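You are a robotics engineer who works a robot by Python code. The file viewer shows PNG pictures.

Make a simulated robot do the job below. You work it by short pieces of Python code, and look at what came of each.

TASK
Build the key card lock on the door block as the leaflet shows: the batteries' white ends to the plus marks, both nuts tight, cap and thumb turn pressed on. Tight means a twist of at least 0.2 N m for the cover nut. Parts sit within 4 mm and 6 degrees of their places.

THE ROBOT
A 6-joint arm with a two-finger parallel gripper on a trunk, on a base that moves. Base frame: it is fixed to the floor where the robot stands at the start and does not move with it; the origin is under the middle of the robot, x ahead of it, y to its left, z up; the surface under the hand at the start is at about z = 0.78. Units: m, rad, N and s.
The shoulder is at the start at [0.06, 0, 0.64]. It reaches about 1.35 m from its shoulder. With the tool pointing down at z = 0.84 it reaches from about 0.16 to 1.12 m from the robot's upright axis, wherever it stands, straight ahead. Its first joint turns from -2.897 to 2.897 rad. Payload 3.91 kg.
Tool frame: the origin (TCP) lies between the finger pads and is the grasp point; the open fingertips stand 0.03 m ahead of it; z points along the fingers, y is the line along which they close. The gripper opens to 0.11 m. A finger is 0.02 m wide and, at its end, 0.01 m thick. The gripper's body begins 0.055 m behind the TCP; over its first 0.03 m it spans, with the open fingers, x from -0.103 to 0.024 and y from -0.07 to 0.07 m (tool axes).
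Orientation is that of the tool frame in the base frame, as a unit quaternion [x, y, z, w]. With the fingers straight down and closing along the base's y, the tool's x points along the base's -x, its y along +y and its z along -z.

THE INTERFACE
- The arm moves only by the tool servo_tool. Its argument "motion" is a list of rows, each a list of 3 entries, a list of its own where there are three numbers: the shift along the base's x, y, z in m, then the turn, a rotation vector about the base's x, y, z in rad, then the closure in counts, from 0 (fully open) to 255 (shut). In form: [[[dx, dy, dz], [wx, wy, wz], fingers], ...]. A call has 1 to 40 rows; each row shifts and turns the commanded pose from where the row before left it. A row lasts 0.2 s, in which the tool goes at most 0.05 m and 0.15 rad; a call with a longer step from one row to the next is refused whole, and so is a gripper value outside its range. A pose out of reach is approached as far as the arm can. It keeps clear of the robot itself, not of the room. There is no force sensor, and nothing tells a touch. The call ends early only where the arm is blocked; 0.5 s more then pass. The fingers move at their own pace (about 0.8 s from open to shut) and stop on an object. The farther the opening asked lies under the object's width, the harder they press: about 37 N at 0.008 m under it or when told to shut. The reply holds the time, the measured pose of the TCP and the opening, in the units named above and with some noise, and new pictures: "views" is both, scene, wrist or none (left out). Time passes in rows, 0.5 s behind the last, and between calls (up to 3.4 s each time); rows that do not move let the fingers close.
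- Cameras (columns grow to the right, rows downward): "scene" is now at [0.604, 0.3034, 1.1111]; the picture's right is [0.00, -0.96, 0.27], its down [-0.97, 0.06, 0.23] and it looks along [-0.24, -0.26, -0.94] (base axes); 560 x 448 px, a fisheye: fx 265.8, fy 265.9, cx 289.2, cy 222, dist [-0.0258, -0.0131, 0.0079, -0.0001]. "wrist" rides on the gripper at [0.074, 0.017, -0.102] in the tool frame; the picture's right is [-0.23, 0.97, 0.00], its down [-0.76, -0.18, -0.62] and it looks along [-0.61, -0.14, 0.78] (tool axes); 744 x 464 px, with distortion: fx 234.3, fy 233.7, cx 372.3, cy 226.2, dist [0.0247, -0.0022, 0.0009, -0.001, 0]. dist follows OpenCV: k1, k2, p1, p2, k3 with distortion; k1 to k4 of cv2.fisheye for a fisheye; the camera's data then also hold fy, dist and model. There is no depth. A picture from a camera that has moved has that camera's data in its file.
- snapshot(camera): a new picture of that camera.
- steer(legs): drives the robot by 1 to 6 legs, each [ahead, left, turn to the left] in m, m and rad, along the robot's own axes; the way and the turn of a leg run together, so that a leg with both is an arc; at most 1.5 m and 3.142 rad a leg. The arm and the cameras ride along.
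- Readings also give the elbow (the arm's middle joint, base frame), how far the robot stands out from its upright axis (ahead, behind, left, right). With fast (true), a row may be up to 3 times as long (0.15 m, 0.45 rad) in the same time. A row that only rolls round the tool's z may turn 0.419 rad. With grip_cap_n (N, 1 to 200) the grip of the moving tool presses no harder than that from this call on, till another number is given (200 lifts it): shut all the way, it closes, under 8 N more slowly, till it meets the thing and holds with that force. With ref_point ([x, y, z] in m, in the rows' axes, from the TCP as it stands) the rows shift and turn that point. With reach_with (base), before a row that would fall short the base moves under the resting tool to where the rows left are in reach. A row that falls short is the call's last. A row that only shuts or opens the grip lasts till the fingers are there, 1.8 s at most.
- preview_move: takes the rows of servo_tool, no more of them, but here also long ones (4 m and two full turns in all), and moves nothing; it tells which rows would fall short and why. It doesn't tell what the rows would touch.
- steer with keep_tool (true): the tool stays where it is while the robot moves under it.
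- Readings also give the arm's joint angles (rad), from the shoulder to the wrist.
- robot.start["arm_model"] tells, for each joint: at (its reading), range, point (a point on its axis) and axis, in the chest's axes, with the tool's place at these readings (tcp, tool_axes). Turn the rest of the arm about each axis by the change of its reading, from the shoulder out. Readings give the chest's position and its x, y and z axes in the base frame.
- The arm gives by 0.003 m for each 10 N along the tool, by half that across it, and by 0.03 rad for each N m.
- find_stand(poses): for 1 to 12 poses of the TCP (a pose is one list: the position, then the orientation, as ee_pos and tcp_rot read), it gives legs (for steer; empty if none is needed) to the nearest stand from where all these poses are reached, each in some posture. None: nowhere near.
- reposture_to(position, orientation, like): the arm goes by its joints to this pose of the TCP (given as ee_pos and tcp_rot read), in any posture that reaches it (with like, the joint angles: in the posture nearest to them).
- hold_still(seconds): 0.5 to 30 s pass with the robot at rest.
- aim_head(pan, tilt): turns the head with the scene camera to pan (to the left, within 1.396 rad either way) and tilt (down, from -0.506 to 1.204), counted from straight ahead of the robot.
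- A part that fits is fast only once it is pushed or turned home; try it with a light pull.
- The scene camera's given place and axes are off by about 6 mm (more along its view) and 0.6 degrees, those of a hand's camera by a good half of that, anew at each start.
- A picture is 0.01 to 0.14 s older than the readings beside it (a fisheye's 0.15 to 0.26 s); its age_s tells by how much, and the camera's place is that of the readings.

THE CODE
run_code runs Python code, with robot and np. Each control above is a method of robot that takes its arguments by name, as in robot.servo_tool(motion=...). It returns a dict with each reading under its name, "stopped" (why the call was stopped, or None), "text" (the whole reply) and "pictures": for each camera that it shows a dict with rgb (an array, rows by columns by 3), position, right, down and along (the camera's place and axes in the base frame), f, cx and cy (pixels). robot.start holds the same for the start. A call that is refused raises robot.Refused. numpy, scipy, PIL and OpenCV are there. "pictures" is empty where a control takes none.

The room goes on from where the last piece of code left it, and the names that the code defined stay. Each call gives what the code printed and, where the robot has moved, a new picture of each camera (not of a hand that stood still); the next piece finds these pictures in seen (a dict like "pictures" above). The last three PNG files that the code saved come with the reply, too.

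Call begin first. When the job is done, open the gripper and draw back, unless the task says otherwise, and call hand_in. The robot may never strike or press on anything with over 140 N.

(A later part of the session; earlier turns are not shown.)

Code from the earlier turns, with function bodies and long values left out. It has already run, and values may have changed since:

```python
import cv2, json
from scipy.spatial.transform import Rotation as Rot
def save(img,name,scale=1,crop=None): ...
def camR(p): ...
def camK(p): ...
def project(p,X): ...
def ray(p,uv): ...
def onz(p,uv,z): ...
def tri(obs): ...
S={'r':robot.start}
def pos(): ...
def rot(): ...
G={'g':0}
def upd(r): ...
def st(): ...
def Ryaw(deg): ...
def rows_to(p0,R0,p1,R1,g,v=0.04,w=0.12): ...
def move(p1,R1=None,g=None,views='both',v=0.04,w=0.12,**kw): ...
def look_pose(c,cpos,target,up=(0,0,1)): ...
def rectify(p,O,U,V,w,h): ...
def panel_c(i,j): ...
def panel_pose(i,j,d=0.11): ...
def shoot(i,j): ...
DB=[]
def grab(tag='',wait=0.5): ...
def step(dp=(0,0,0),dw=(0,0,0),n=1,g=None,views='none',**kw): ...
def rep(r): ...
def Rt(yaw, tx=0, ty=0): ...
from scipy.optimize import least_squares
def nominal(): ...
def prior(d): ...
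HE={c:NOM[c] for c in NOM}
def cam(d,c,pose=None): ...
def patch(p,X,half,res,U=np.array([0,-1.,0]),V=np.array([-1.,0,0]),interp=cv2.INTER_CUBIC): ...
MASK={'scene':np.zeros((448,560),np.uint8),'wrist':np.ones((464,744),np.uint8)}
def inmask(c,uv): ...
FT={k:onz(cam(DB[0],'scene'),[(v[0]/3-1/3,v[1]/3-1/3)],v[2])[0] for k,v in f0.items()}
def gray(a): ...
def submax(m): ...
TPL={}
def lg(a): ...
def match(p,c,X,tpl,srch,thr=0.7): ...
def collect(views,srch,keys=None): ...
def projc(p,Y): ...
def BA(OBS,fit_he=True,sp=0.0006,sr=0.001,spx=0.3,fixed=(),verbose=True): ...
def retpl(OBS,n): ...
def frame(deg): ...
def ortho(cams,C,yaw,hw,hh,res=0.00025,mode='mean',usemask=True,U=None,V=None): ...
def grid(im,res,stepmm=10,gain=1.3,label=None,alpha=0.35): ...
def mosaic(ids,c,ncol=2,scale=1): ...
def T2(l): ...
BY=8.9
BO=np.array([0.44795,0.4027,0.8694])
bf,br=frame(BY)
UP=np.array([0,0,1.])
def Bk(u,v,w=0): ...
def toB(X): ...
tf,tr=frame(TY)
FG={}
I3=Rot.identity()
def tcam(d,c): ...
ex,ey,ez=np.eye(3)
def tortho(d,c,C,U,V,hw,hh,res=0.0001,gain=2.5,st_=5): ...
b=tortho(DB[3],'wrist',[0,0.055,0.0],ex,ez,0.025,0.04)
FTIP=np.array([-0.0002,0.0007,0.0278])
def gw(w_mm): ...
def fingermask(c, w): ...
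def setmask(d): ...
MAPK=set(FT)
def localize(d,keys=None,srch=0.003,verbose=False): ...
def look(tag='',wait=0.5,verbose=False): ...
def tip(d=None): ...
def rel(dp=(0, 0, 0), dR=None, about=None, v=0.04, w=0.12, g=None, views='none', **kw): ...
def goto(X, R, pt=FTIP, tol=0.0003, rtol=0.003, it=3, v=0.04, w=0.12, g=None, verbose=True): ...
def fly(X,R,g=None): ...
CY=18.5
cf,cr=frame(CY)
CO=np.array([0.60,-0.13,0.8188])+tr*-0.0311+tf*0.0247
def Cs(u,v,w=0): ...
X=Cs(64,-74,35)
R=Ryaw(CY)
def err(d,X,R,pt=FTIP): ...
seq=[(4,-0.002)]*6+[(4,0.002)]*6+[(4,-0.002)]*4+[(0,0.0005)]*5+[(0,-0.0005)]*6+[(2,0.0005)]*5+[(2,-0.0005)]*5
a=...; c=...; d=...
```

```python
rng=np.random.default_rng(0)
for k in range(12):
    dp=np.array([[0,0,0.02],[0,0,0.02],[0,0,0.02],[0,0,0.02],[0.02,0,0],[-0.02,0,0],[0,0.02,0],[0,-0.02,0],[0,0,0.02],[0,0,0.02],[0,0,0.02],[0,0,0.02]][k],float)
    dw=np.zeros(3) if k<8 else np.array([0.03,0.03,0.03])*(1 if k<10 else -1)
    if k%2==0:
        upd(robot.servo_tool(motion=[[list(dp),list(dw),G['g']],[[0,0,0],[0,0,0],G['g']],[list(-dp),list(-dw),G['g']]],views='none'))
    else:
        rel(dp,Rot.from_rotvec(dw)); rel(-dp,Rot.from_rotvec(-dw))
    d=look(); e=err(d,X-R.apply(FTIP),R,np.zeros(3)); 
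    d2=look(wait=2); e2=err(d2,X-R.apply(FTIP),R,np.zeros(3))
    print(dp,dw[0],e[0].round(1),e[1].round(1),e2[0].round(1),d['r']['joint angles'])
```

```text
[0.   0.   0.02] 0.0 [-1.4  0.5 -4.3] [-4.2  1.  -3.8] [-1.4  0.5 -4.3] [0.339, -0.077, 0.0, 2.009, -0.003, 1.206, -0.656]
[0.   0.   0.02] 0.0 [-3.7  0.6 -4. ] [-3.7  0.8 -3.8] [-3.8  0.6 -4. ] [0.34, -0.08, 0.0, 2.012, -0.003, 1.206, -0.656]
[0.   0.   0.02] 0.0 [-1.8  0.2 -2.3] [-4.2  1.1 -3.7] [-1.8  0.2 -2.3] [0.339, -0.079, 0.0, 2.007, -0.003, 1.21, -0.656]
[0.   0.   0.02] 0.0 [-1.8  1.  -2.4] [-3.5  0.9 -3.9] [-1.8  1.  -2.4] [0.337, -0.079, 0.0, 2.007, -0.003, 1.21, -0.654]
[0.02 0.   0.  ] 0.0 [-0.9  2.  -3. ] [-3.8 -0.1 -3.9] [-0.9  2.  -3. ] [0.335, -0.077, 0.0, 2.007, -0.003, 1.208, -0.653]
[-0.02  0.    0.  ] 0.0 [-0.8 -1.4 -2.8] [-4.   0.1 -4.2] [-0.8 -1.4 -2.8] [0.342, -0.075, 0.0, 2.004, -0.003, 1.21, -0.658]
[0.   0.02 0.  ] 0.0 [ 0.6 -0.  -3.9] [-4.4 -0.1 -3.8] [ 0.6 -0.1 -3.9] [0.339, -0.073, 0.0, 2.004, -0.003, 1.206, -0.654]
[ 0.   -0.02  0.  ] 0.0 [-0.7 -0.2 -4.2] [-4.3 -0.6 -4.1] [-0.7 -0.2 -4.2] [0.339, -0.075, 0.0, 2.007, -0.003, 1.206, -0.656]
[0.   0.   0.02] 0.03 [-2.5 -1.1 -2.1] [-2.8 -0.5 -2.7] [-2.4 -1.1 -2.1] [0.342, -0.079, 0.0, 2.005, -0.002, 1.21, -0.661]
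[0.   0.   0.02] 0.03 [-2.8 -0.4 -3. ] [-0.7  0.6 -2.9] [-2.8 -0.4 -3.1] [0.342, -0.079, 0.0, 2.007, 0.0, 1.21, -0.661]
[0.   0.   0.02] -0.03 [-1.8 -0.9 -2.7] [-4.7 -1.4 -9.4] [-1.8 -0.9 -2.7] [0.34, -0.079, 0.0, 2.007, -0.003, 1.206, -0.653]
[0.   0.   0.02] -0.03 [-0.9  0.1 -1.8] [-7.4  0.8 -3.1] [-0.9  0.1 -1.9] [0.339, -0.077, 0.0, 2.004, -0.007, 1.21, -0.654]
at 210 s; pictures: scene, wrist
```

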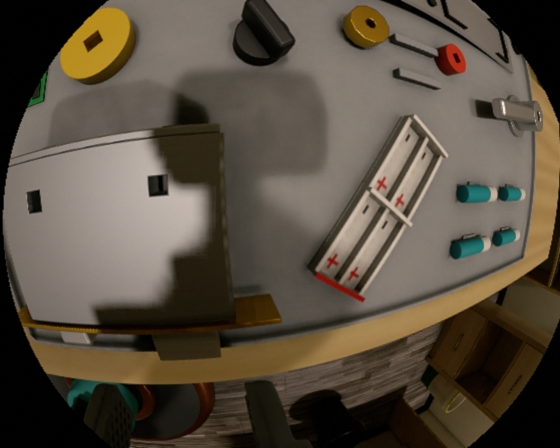

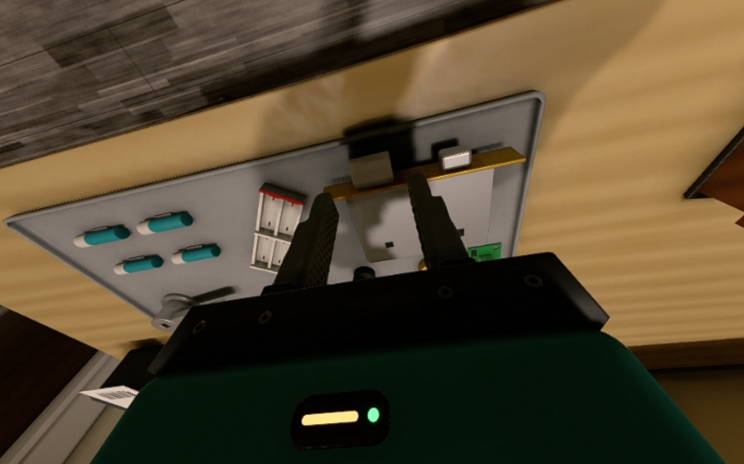

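```python
CMD={'p':X-R.apply(FTIP)+np.array([-0.0015,0,-0.003]),'R':Rot.from_rotvec([-0.004,0.0002,-0.004])*R}
def send(rows,**kw):
    kw.setdefault('views','none')
    while rows:
        part=rows[:40]; rows=rows[40:]
        r=upd(robot.servo_tool(motion=part,**kw))
        for a in part:
            CMD['p']=CMD['p']+np.array(a[0]); CMD['R']=Rot.from_rotvec(a[1])*CMD['R']
        if r.get('stopped') or 'short' in r['text']:
            print(r['text']); CMD['p']=pos(); CMD['R']=rot(); break
    return r
def rel(dp=(0,0,0),dR=None,about=None,v=0.04,w=0.12,g=None,ease=False,**kw):
    if g is not None: G['g']=g
    dp=np.array(dp,float); dw=np.zeros(3) if dR is None else dR.as_rotvec(); ab=np.zeros(3) if about is None else np.array(about)
    n=max(1,int(np.ceil(np.linalg.norm(dp)/v-1e-6)),int(np.ceil(np.linalg.norm(dw)/w-1e-6)))
    s=np.arange(n+1)/n
    if ease and (np.linalg.norm(dp)>0.003 or np.linalg.norm(dw)>0.02):
        n=int(np.ceil(n*1.6))+2; s=(1-np.cos(np.pi*np.arange(n+1)/n))/2
    P=[dp*k+ab-Rot.from_rotvec(dw*k).apply(ab) for k in s]
    rows=[[list(map(float,P[k+1]-P[k])),list(map(float,dw*(s[k+1]-s[k]))),int(G['g'])] for k in range(n)]
    return send(rows,**kw)
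def fly(X,R=None,pt=None,g=None,v=0.04,w=0.12,ease=True,**kw):
    if pt is None: pt=FTIP
    if R is None: R=CMD['R']
    ab=CMD['R'].apply(pt)
    return rel(np.array(X)-(CMD['p']+ab),R*CMD['R'].inv(),about=ab,v=v,w=w,g=g,ease=ease,**kw)
def refine(X,R,pt=None,tol=0.0004,it=6,axes=(1,1,1),verbose=True,gain=0.7):
    if pt is None: pt=FTIP
    for i in range(it+1):
        d=look(); p0,R0=d['pose']; e=(p0+R0.apply(pt)-X); er=(R0*R.inv()).as_rotvec(); ee=e*np.array(axes)
        if np.abs(ee).max()<tol or i==it: break
        r=rel(np.clip(-gain*ee,-0.003,0.003))
        if r.get('stopped'): break
    if verbose: print('it',i,'err mm',(e*1000).round(2),'mrad',(er*1000).round(1),'cmd-meas',((CMD['p']-p0)*1000).round(1),'nloc',d['nloc'],'w',d['r']['grip_width'])
    return d
def goto(X,R,pt=None,g=None,v=0.04,**kw):
    fly(X,R,pt,g=g,v=v); return refine(np.array(X),R,pt,**kw)
def grip(w_mm=None,cap=None,g=None):
    G['g']=g if g is not None else gw(w_mm)
    kw={} if cap is None else {'grip_cap_n':cap}
    r=send([[[0,0,0],[0,0,0],G['g']]],**kw); r=upd(robot.hold_still(seconds=0.5)); return r['grip_width']
def move(*a,**k): raise Exception('use fly')
def step(*a,**k): raise Exception('use rel')
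d=goto(Cs(64,-74,20),Ryaw(CY))
def show(d,C,yaw,hw,hh,res=0.0001,cams=('scene','wrist'),st_=5,gain=1.3,U=None,V=None,alpha=0.25):
    return [grid(ortho([cam(d,c)],C,yaw,hw,hh,res,U=U,V=V,usemask=False),res,st_,gain=gain,alpha=alpha,label=c) for c in cams]
save(np.hstack(show(d,Cs(64,-74,-3),CY,0.04,0.025)),'a.png')
save(np.vstack(show(d,Cs(32,-20,0),CY,0.09,0.05,0.00015,cams=('scene',))+show(d,Cs(32,-63.2,-9),CY,0.09,0.02,0.00015,cams=('wrist',),U=cr,V=-UP)),'b.png')
```

```text
it 6 err mm [ 0.58 -0.   -0.27] mrad [-6.9  0.4 -3.8] cmd-meas [-0.8  0.3  0.2] nloc 5 w 0.0475
at 217 s; pictures: scene, wrist, a.png, b.png
```

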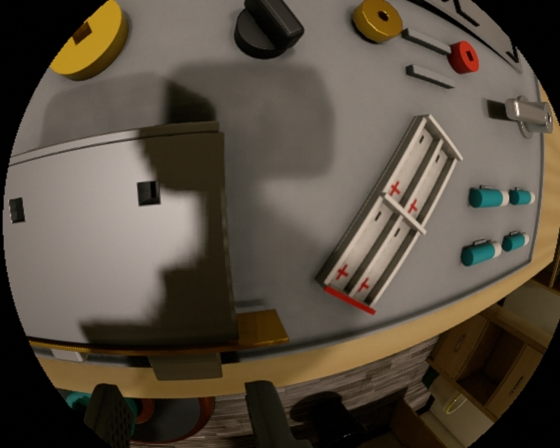

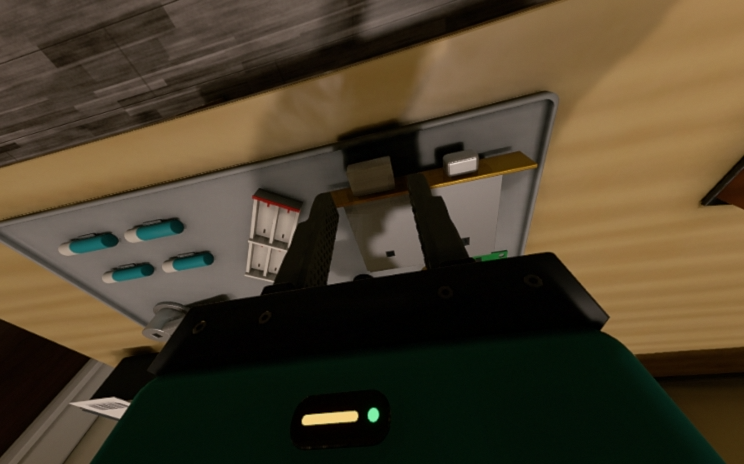

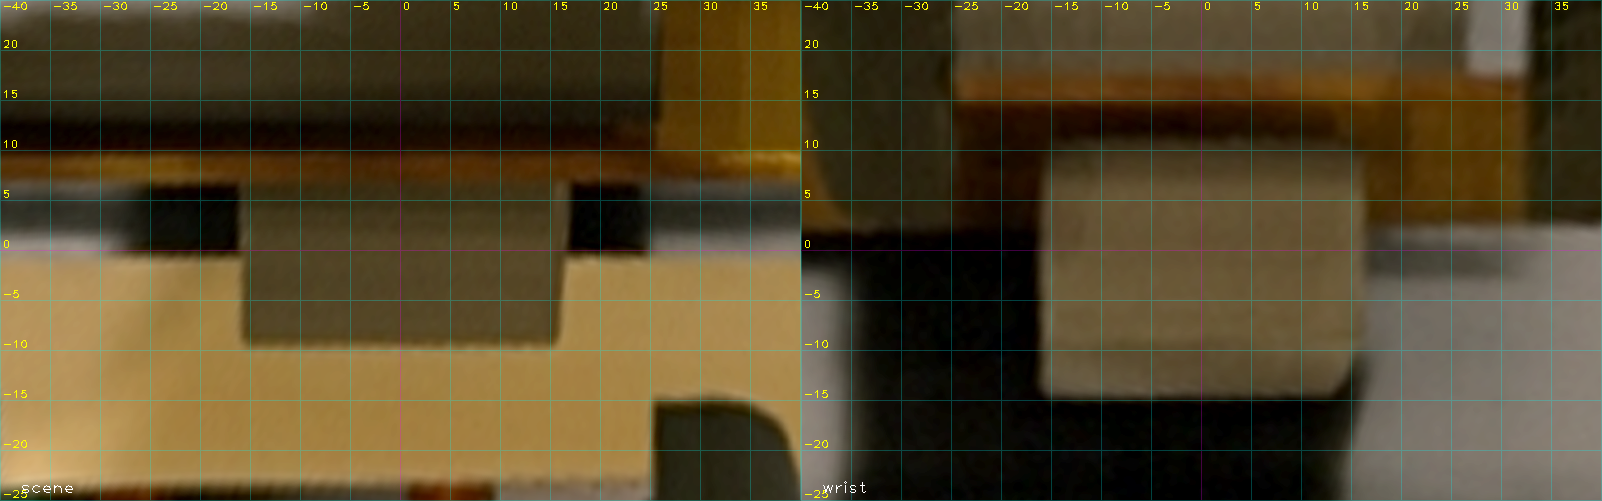

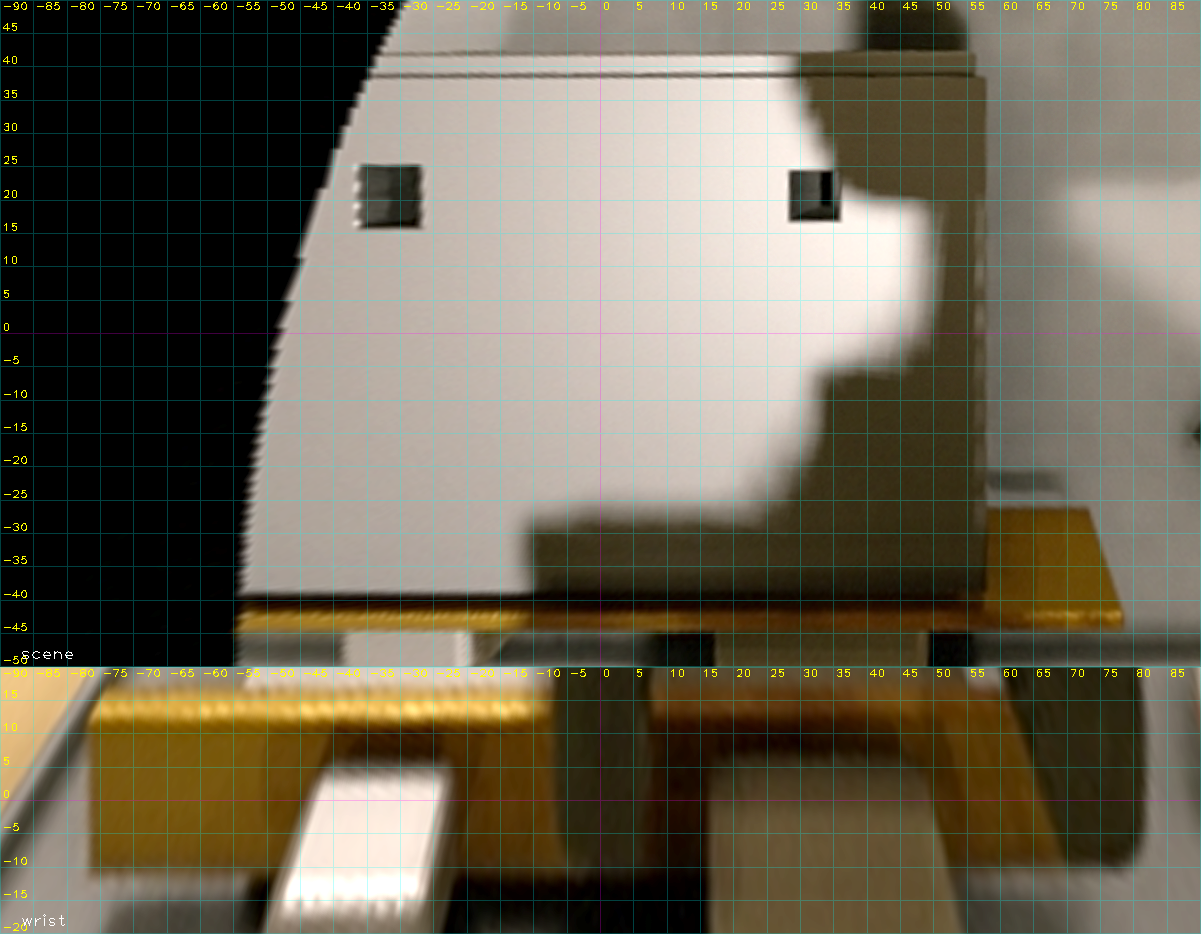

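```python
from scipy.ndimage import map_coordinates, gaussian_filter1d
def seg(a,b,cams='sw',ds=1.0,trim=0.6):
    a=np.array(a,float);b=np.array(b,float);L=np.linalg.norm(b-a);n=max(2,int((L-2*trim)/ds)+1);s=np.linspace(trim,L-trim,n)[:,None];t=(b-a)/L
    return [dict(P=(a+s*t)/1000,T=np.tile(t,(n,1)),cams=cams)]
def poly(pts,cams='sw',ds=1.0,close=True,trim=0.6):
    n=len(pts); return sum([seg(pts[i],pts[(i+1)%n],cams,ds,trim) for i in range(n if close else n-1)],[])
def rect(u,v,w,a,b,cams='sw',ds=1.0,ang=0):
    M=Rot.from_euler('z',ang,degrees=True)
    return poly([np.array([u,v,w])+M.apply([sx*a/2,sy*b/2,0]) for sx,sy in((-1,-1),(1,-1),(1,1),(-1,1))],cams,ds)
def circ(u,v,w,dia,cams='sw',ds=1.0,a0=0,a1=360):
    n=max(8,int(np.pi*dia/ds*(a1-a0)/360)); a=np.radians(np.linspace(a0,a1,n,endpoint=False))
    return [dict(P=np.c_[u+dia/2*np.cos(a),v+dia/2*np.sin(a),np.full(n,w)]/1000,T=np.c_[-np.sin(a),np.cos(a),0*a],cams=cams)]
def Ryz(yaw): return Rot.from_euler('z',yaw-90,degrees=True)   # object frame (u right, v fwd, w up) for heading yaw
def yawof(R): v=R.apply([0,1,0]); return np.degrees(np.arctan2(v[1],v[0]))
def edgefind(p,c,X,T,rad,usemask=True):
    uv=project(p,X); t=project(p,X+T*1e-4)-uv; t/=np.linalg.norm(t,axis=1,keepdims=True)+1e-12; n=np.c_[-t[:,1],t[:,0]]
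    D=X-p['position']; ok=(D@p['along'])>0.3*np.linalg.norm(D,axis=1)
    h,w=p['rgb'].shape[:2]; ok&=(uv[:,0]>3)&(uv[:,0]<w-4)&(uv[:,1]>3)&(uv[:,1]<h-4)
    ui=np.clip(np.round(uv).astype(int),0,[w-1,h-1])
    if usemask: ok&=MASK[c][ui[:,1],ui[:,0]]>0
    elif c=='scene': ok&=np.hypot(uv[:,0]-289,uv[:,1]-222)<275
    s=np.arange(-rad-1.5,rad+1.51,0.25); im=p['rgb'].astype(np.float32); prof=0
    for k in(-1,0,1):
        Q=(uv[:,None]+s[None,:,None]*n[:,None]+k*t[:,None]).astype(np.float32)
        prof=prof+cv2.remap(im,Q[...,0],Q[...,1],cv2.INTER_CUBIC)/3
    g=np.linalg.norm(gaussian_filter1d(prof,2.0,axis=1,order=1),axis=2)*4
    gw_=g*np.exp(-0.5*(s/(rad*0.9))**2); lm=np.zeros_like(g,bool); lm[:,1:-1]=(g[:,1:-1]>=g[:,:-2])&(g[:,1:-1]>g[:,2:]); gw_[~lm]=0; gw_[:,np.abs(s)>rad]=0
    j=np.clip(gw_.argmax(1),1,len(s)-2); i=np.arange(len(j)); den=g[i,j-1]-2*g[i,j]+g[i,j+1]
    off=s[j]+0.25*np.clip((g[i,j-1]-g[i,j+1])/(2*den-1e-9),-1,1); ok&=(gw_[i,j]>0)&(g[i,j]>4)
    return uv+off[:,None]*n,n,ok,g[i,j]
def fit(model,ds,pose,sig=(3,3,3,50,50,50),rads=(5,3,2,1.5),usemask=True,verbose=True,pivot=None,intool=False):
    if isinstance(ds,dict): ds=[ds]
    p0,R0=pose; x=np.zeros(6); sg=np.array(sig,float)/1000; pv=np.zeros(3) if pivot is None else np.array(pivot)/1000
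    def ps(x): R=R0*Rot.from_rotvec(x[3:]); return p0+R0.apply(x[:3]+pv)-R.apply(pv),R
    for rad in rads:
        M=[]; p_,R_=ps(x)
        for d in ds:
            setmask(d)
            for c in HE:
                mm=[m for m in model if c[0] in m['cams']]
                if not mm: continue
                P=np.vstack([m['P'] for m in mm]); T=np.vstack([m['T'] for m in mm]); p=tcam(d,c) if intool else cam(d,c)
                q,n,ok,g=edgefind(p,c,p_+R_.apply(P),R_.apply(T),rad,usemask)
                if ok.any(): M.append((p,P[ok],q[ok],n[ok],np.sqrt(np.minimum(g[ok],25)/25)))
        if not M: print('no edges'); return pose
        sc=max(0.35,rad*0.2)
        def f(x,raw=False):
            p_,R_=ps(x); e=np.concatenate([((project(p,p_+R_.apply(P))-q)*n).sum(1)*(1 if raw else w) for p,P,q,n,w in M])
            if raw: return e
            e=e/sc; return np.r_[np.sign(e)*np.sqrt(np.log1p(e**2))*0.7,x/sg]
        s=least_squares(f,x,x_scale=1e-3); x=s.x
    e=f(x,True); sd=np.sqrt(np.diag(np.linalg.inv(s.jac.T@s.jac)))*1000
    if verbose: print('fit n',len(e),'med',np.median(np.abs(e)).round(2),'inl',(np.abs(e)<0.7).mean().round(2),'dx',(x*1000).round(2),'sd',sd.round(2))
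    return ps(x)
def overlay(d,c,items,scale=3,box=None,gain=1.3,pad=25,allc=True):
    p=cam(d,c); UV=[]
    for model,(p_,R_),col in items:
        P=np.vstack([m['P'] for m in model if allc or c[0] in m['cams']]); X=p_+R_.apply(P); D=X-p['position']; ok=D@p['along']>0.2*np.linalg.norm(D,axis=1)
        UV.append((project(p,X[ok]),col))
    h,w=p['rgb'].shape[:2]
    if box is None:
        A=np.vstack([u for u,_ in UV]); box=(max(0,int(A[:,0].min()-pad)),max(0,int(A[:,1].min()-pad)),min(w,int(A[:,0].max()+pad)),min(h,int(A[:,1].max()+pad)))
    x0,y0,x1,y1=box
    if scale is None: scale=min(10,850/max(x1-x0,y1-y0))
    im=np.clip(255*(p['rgb'][y0:y1,x0:x1]/255.)**0.75*gain,0,255).astype(np.uint8); im=cv2.resize(im,None,fx=scale,fy=scale,interpolation=cv2.INTER_CUBIC)
    for uv,col in UV:
        for u,v in uv:
            if abs(u)<2000 and abs(v)<2000: cv2.circle(im,(int(round(((u-x0+.5)*scale-.5)*16)),int(round(((v-y0+.5)*scale-.5)*16))),16,col,-1,cv2.LINE_AA,4)
    return im
def hcat(ims):
    h=max(i.shape[0] for i in ims); return np.hstack([np.pad(i,((0,h-i.shape[0]),(0,4),(0,0))) for i in ims])
def vcat(ims):
    w=max(i.shape[1] for i in ims); return np.vstack([np.pad(i,((0,4),(0,w-i.shape[1]),(0,0))) for i in ims])
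def both(d,items,name='a.png',**kw): save(hcat([overlay(d,c,items,scale=None,**kw) for c in HE]),name)
GRN,RED,CYA=(0,255,0),(255,0,255),(0,255,255)
def mul(A,B): return A[0]+A[1].apply(B[0]),A[1]*B[1]
def inv(A): Ri=A[1].inv(); return -Ri.apply(A[0]),Ri
CASE=rect(0,0,0,9.5,9.5,'s')+rect(64,0,0,7.5,7.5,'s')+seg((90,-58,0),(90,18,0),'s')+seg((-26,-58,0),(-26,18,0),'s')+seg((-26,18,0),(90,18,0),'s')\
 +poly([(-46,-63,3),(110,-63,3)],'s',close=False)+poly([(-46,-60,3),(-46,-63,3),(-46,-63,-21),(110,-63,-21),(110,-63,3)],'w',close=False)+seg((-46,-60,3),(110,-60,3),'w')+poly([(110,-60,3),(110,-60,-21),(93,-60,-21)],'s',close=False)
cp=fit(CASE,d,(CO,Ryz(CY)),rads=(3,2,1.5)); print(cp[0],yawof(cp[1]))
both(d,[(CASE,cp,GRN)],allc=False)
MAPK-={'lc1','lc2'}
goto(Cs(64,-73.7,6),Ryaw(CY),it=3)
d=goto(Cs(64,-73.7,-21),Ryaw(CY),v=0.008,it=3)
save(hcat([d['scene']['rgb'],d['wrist']['rgb']]),'b.png',1.4)
```

```text
fit n 592 med 0.21 inl 0.88 dx [-0.11  0.4  -0.55  2.79 -1.37  0.14] sd [0.03 0.03 0.09 1.67 1.   0.48]
[ 0.6138 -0.0924  0.8183] 18.507956734513865
it 3 err mm [-0.12  0.03  0.11] mrad [-3.6 -5.8 -2.8] cmd-meas [0.6 0.1 1.2] nloc 2 w 0.0475
it 3 err mm [-0.05  0.55  0.21] mrad [-0.3 -3.8 -3.6] cmd-meas [-0.1 -0.4  0.2] nloc 0 w 0.0475
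at 228 s; pictures: scene, wrist, a.png, b.png
```

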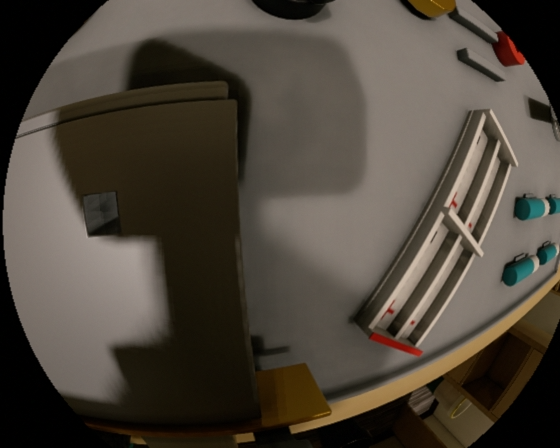

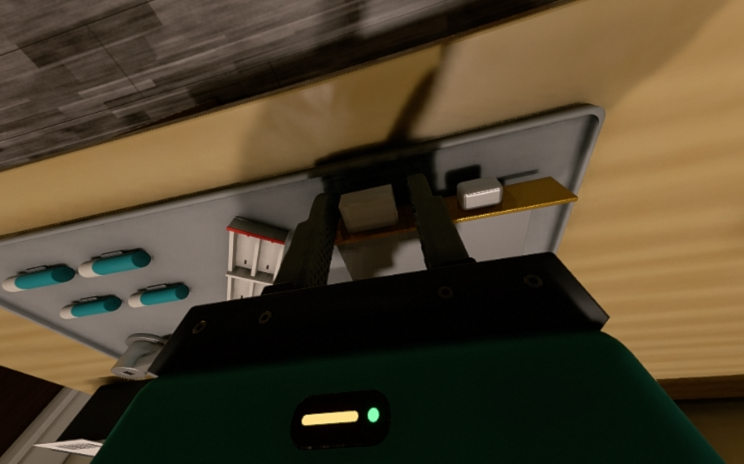

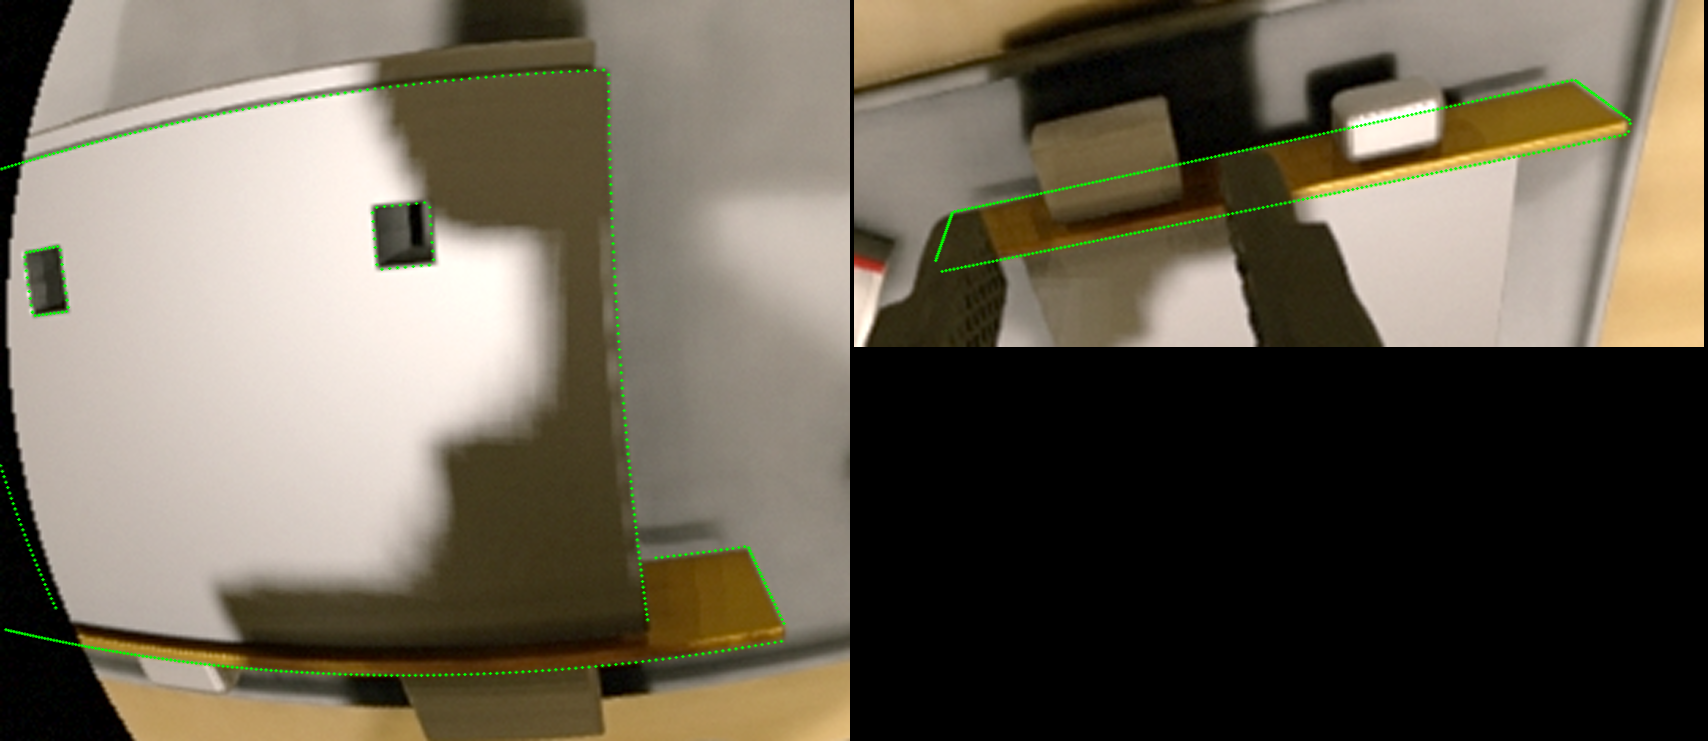

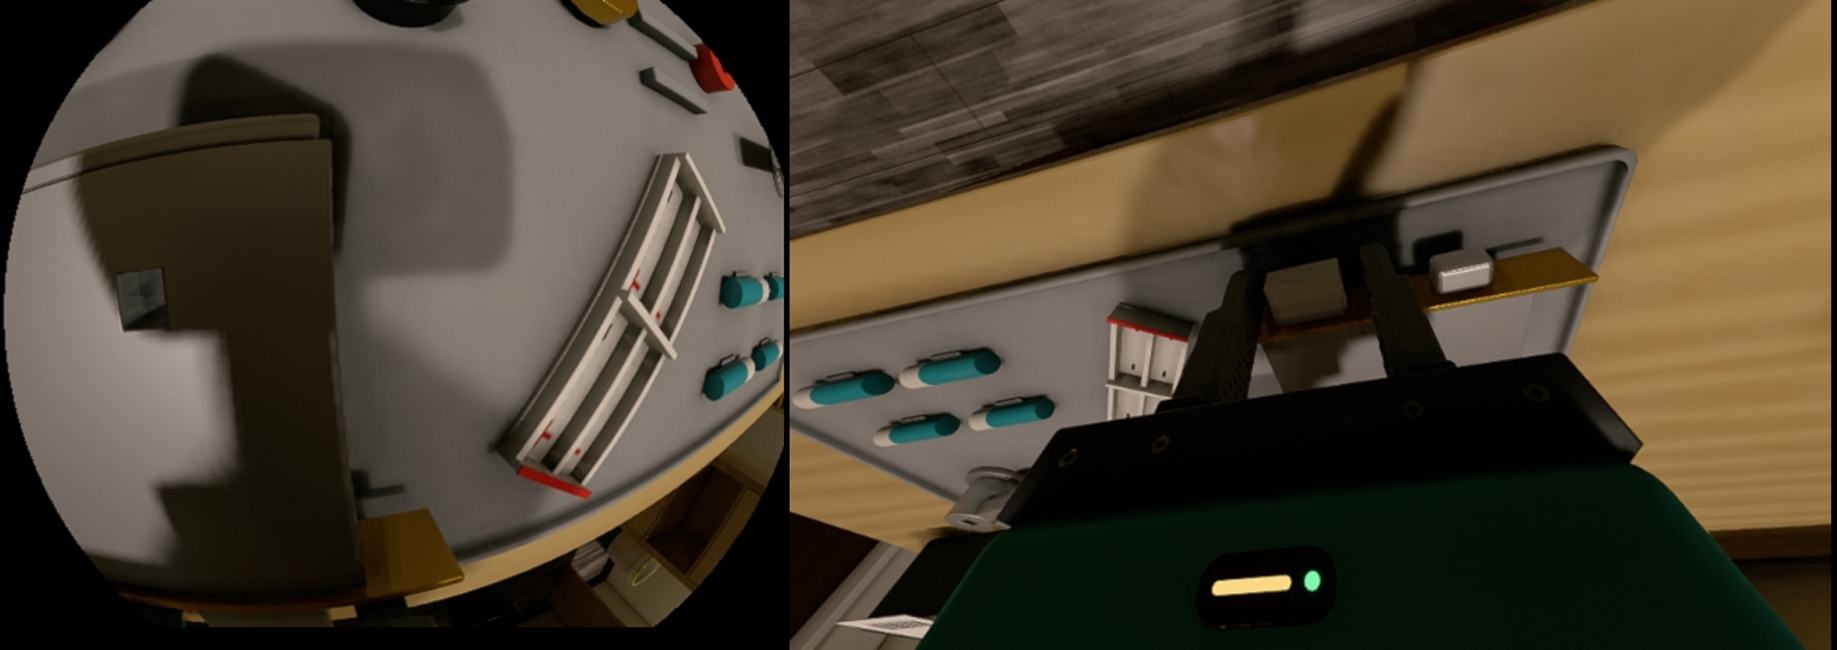

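```python
def eul(R): return (R.as_rotvec()*1000).round(1)
def descr(P,ref=None,name=''):
    if ref is None: print(name,P[0].round(4),'yaw',round(yawof(P[1]),2),'up',(P[1].apply([0,0,1])*1000).round(1))
    else:
        Q=mul(inv(ref),P); print(name,'pos mm',(Q[0]*1000).round(2),'rot mrad',eul(Q[1]))
c0=fit(CASE,d,cp); descr(c0,cp,'before')
print(grip(g=255)); d=look(); c1=fit(CASE,d,cp); descr(c1,cp,'gripped'); H1=mul(inv(d['pose']),c1)
rel([0,0,0.012],v=0.004); d=look(); c2=fit(CASE,d,mul(d['pose'],H1),rads=(10,6,3,2,1.5)); descr(c2,cp,'lifted'); H2=mul(inv(d['pose']),c2); descr(H2,H1,'slip'); print(d['r']['grip_width'])
both(d,[(CASE,c2,GRN)],allc=False)
```

```text
fit n 321 med 0.48 inl 0.64 dx [  0.13   0.58  -1.11  24.61 -28.62   3.23] sd [0.02 0.05 0.11 1.44 1.2  0.65]
before pos mm [ 0.13  0.58 -1.11] rot mrad [ 24.6 -28.6   3.2]
0.0318
fit n 346 med 0.49 inl 0.59 dx [ -0.32   0.92  -1.15  23.95 -29.57  -9.77] sd [0.02 0.05 0.1  1.43 1.07 0.67]
gripped pos mm [-0.32  0.92 -1.15] rot mrad [ 23.9 -29.6  -9.8]
fit n 330 med 0.44 inl 0.67 dx [-0.04 -0.02 -0.07 -3.89 -1.04  0.36] sd [0.02 0.05 0.1  1.46 1.11 0.7 ]
lifted pos mm [ 0.72  1.02 11.14] rot mrad [ 21.5 -30.3  -7.8]
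slip pos mm [-0.04 -0.02 -0.07] rot mrad [-3.9 -1.   0.4]
0.0318
at 231 s; pictures: scene, wrist, a.png
```

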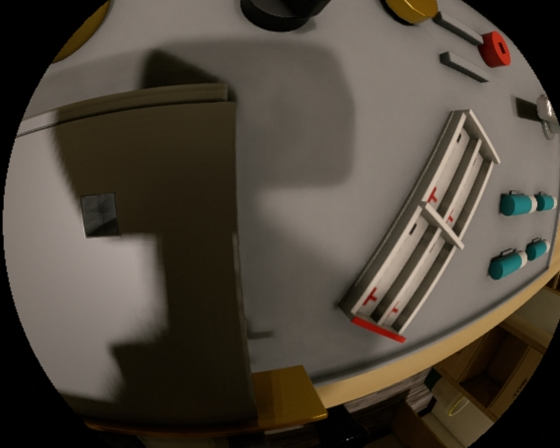

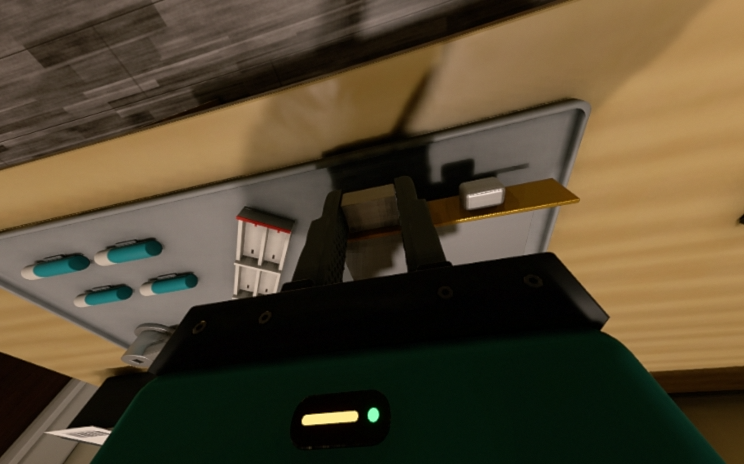

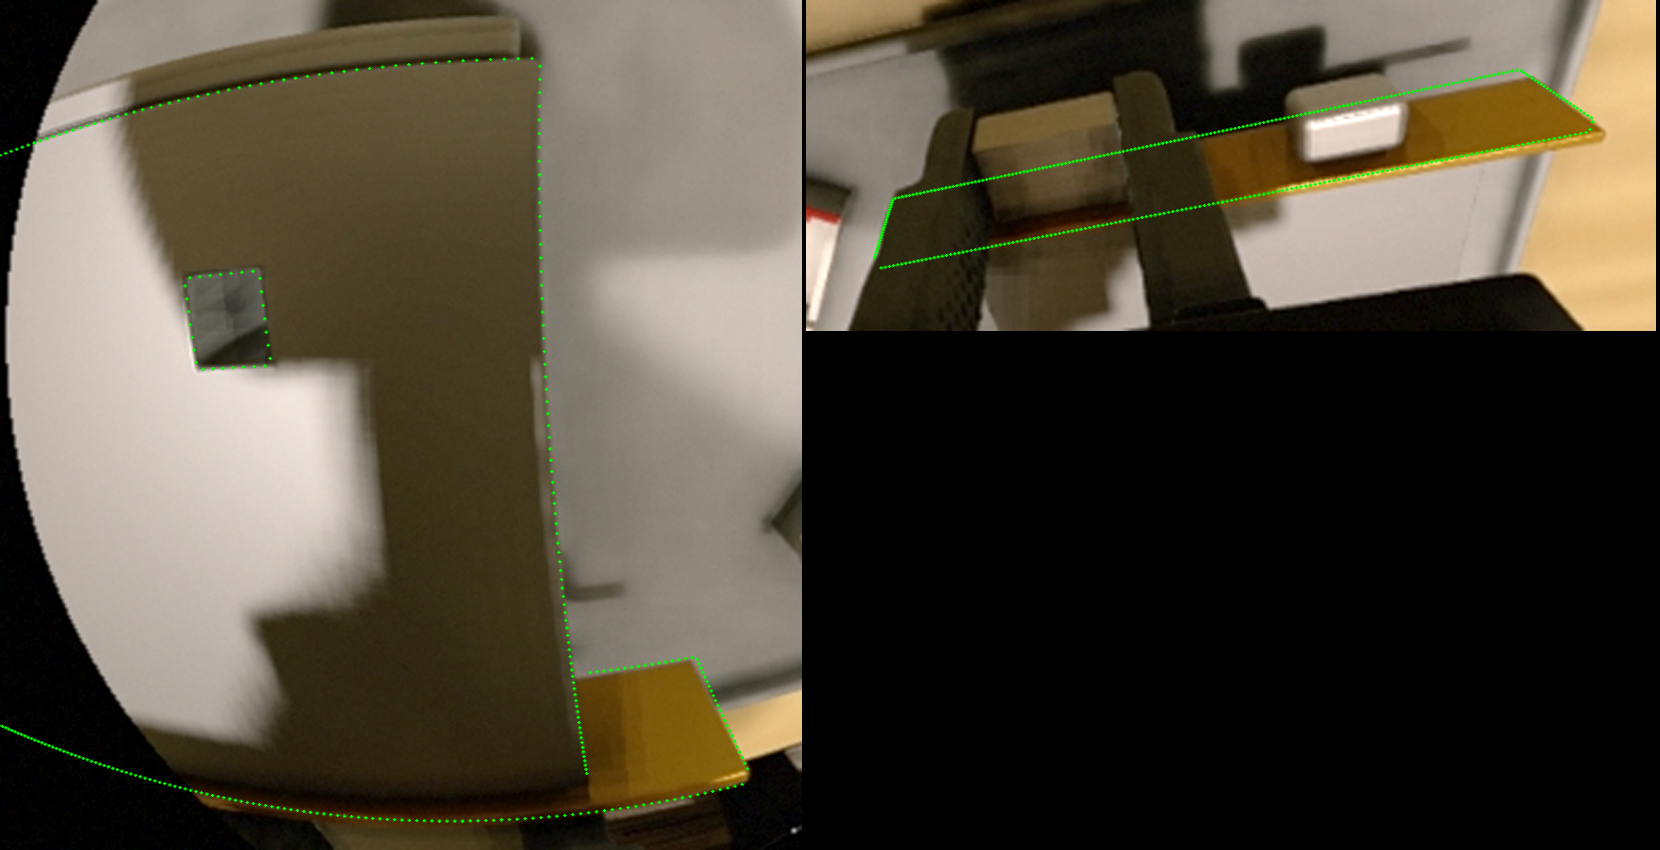

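```python
K=mul(inv(c0),(CO+cf*0.0004-UP*0.0003,Ryz(CY)))
Hc=mul(H2,K)
def place_pose(target,H):  # object target pose & in-hand pose -> (X,R,pt)
    return target[0],target[1]*H[1].inv(),H[0]
rel([0,0,0.15],v=0.02,ease=True)
X,R,pt=place_pose((Bk(0,-100,100),Ryz(BY)),Hc)
fly(X,R,pt,v=0.03)
d=look(); c3=fit(CASE,d,mul(d['pose'],H2),rads=(10,6,3,2,1.5)); H3=mul(inv(d['pose']),c3); descr(H3,H2,'slip')
Hc=mul(H3,K); X,R,pt=place_pose((Bk(0,-100,-14.5),Ryz(BY)),Hc)
d=goto(X,R,pt,v=0.02,it=3)
BLK=poly([(-82,-60,0),(298,-60,0),(298,85,0),(-82,85,0)],'sw',2)+circ(0,0,0,15.6)+circ(64,0,0,15.6)
MOR=poly([(-27,-60,-13.5),(91,-60,-13.5),(91,-60,-33.5),(-27,-60,-33.5)])
BP=(BO,Ryz(BY))
save(overlay(d,'scene',[(CASE,mul(d['pose'],Hc),GRN),(BLK+MOR,BP,CYA)],2,(0,0,560,448)),'a.png')
save(overlay(d,'wrist',[(CASE,mul(d['pose'],Hc),GRN),(BLK+MOR,BP,CYA)],3,(200,120,680,320)),'b.png')
```

```text
fit n 350 med 0.44 inl 0.68 dx [ -0.13   0.3   -0.81 -12.53  -3.16  -2.65] sd [0.02 0.05 0.12 1.53 1.05 0.61]
slip pos mm [-0.13  0.3  -0.81] rot mrad [-12.5  -3.2  -2.6]
it 3 err mm [ 0.47 -0.39  0.44] mrad [ 0.5 -1.9  2.9] cmd-meas [ 0.9  0.5 -0.4] nloc 0 w 0.0318
at 248 s; pictures: scene, wrist, a.png, b.png
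```

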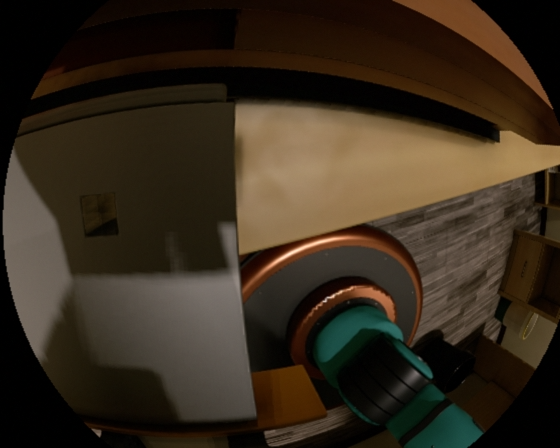

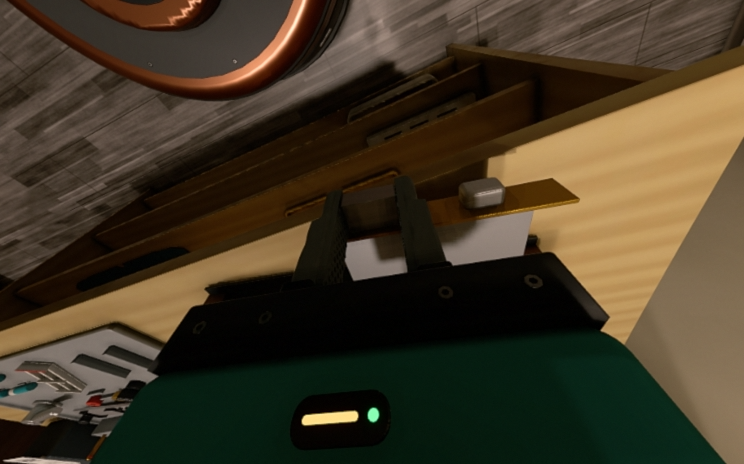

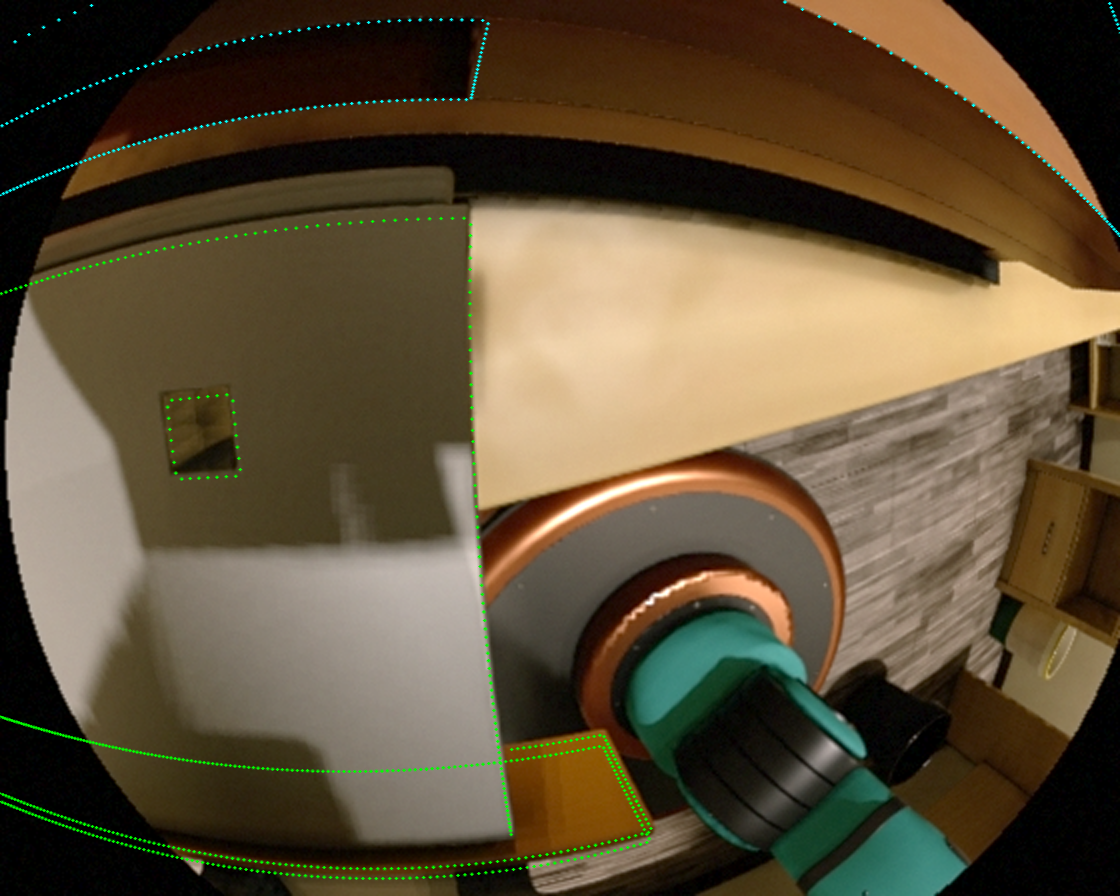

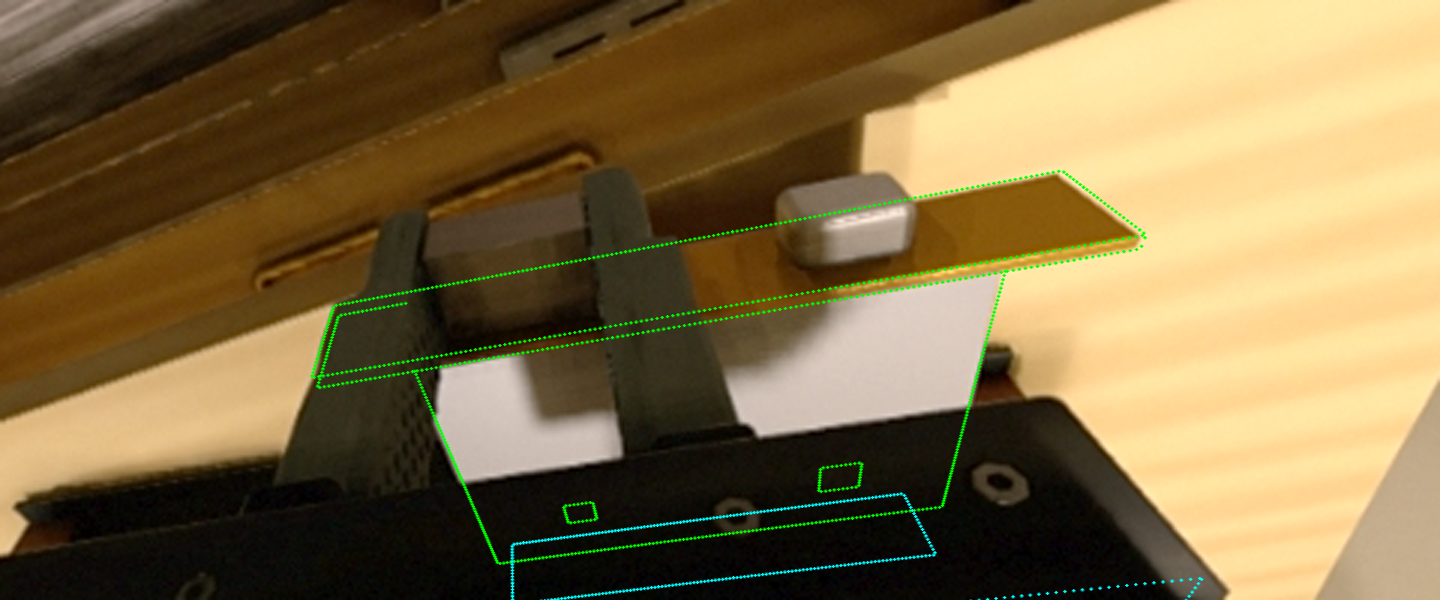

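```python
Hc=mul(H2,K)
def objat(d,H): return mul(d['pose'],H)
X,R,pt=place_pose((Bk(0,-84,-14.5),Ryz(BY)),Hc)
d=goto(X,R,pt+0,v=0.01,it=4,tol=0.0003); descr(objat(d,Hc),BP,'case')
NOSE=poly([(-24,18,-1.5),(-24,22,-1.5),(88,22,-1.5),(88,18,-1.5)],'s',close=False)
a=overlay(d,'scene',[(CASE+NOSE,objat(d,Hc),GRN),(BLK+MOR,BP,CYA)],4,(0,0,330,250),gain=2)
save(a,'a.png')
```

```text
it 4 err mm [-0.12 -0.02 -0.6 ] mrad [-0.6 -7.2 -3. ] cmd-meas [1.1 1.  0.5] nloc 0 w 0.0318
case pos mm [ -0.   -84.12 -15.1 ] rot mrad [ 7.  -1.7 -3. ]
at 254 s; pictures: scene, wrist, a.png
```

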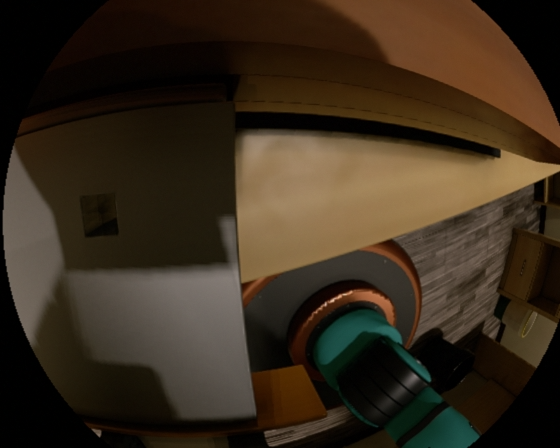

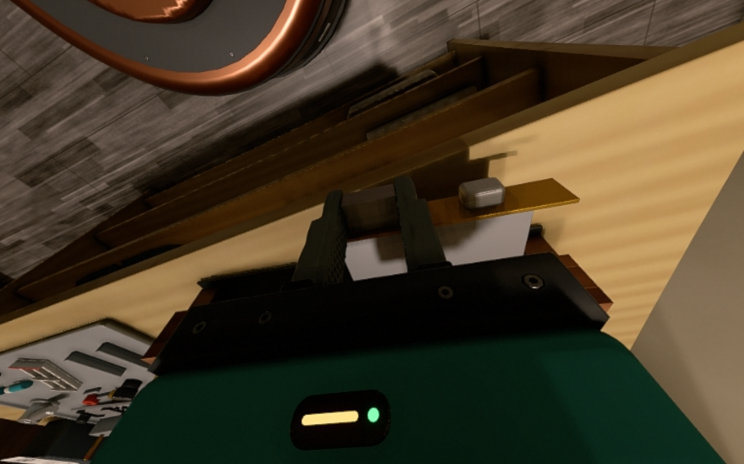

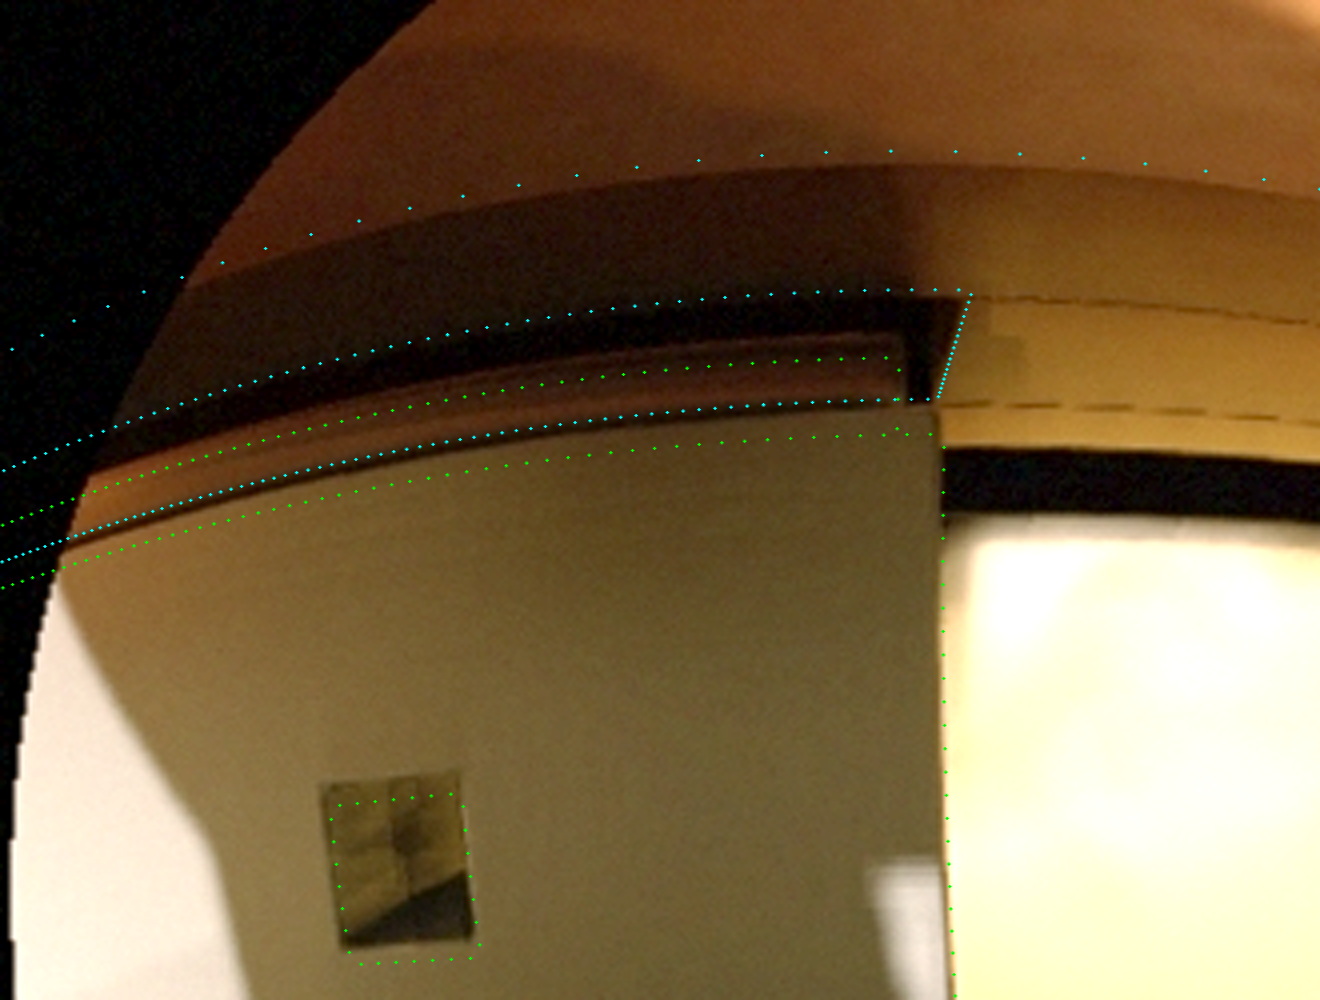

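```python
def lag(d,ref=None):
    p,R=d['pose']; e=(CMD['p']+CMD['R'].apply(FTIP))-(p+R.apply(FTIP)); er=(CMD['R']*R.inv()).as_rotvec()
    return np.array([e@br,e@bf,e[2]])*1000,np.array([er@br,er@bf,er[2]])*1000
for k in range(3):
    rel(bf*0.004,v=0.002); d=look(); descr(objat(d,Hc),BP,'case'); print('   lag',*[x.round(1) for x in lag(d)])
save(overlay(d,'scene',[(CASE+NOSE,objat(d,Hc),GRN),(BLK+MOR,BP,CYA)],4,(0,20,330,270),gain=2),'a.png')
```

```text
case pos mm [ -0.56 -80.25 -14.59] rot mrad [ 7.4 -1.  -2.8]
   lag [-0.3  1.1  0.1] [-7.4  1.   2.8]
case pos mm [  0.44 -76.05 -14.2 ] rot mrad [ 7.2 -1.4 -3.1]
   lag [-1.3  0.9 -0.3] [-7.2  1.4  3.1]
case pos mm [  0.37 -71.48 -14.6 ] rot mrad [ 7.6 -1.8 -3.2]
   lag [-1.2  0.4  0.1] [-7.6  1.8  3.2]
at 258 s; pictures: scene, wrist, a.png
```

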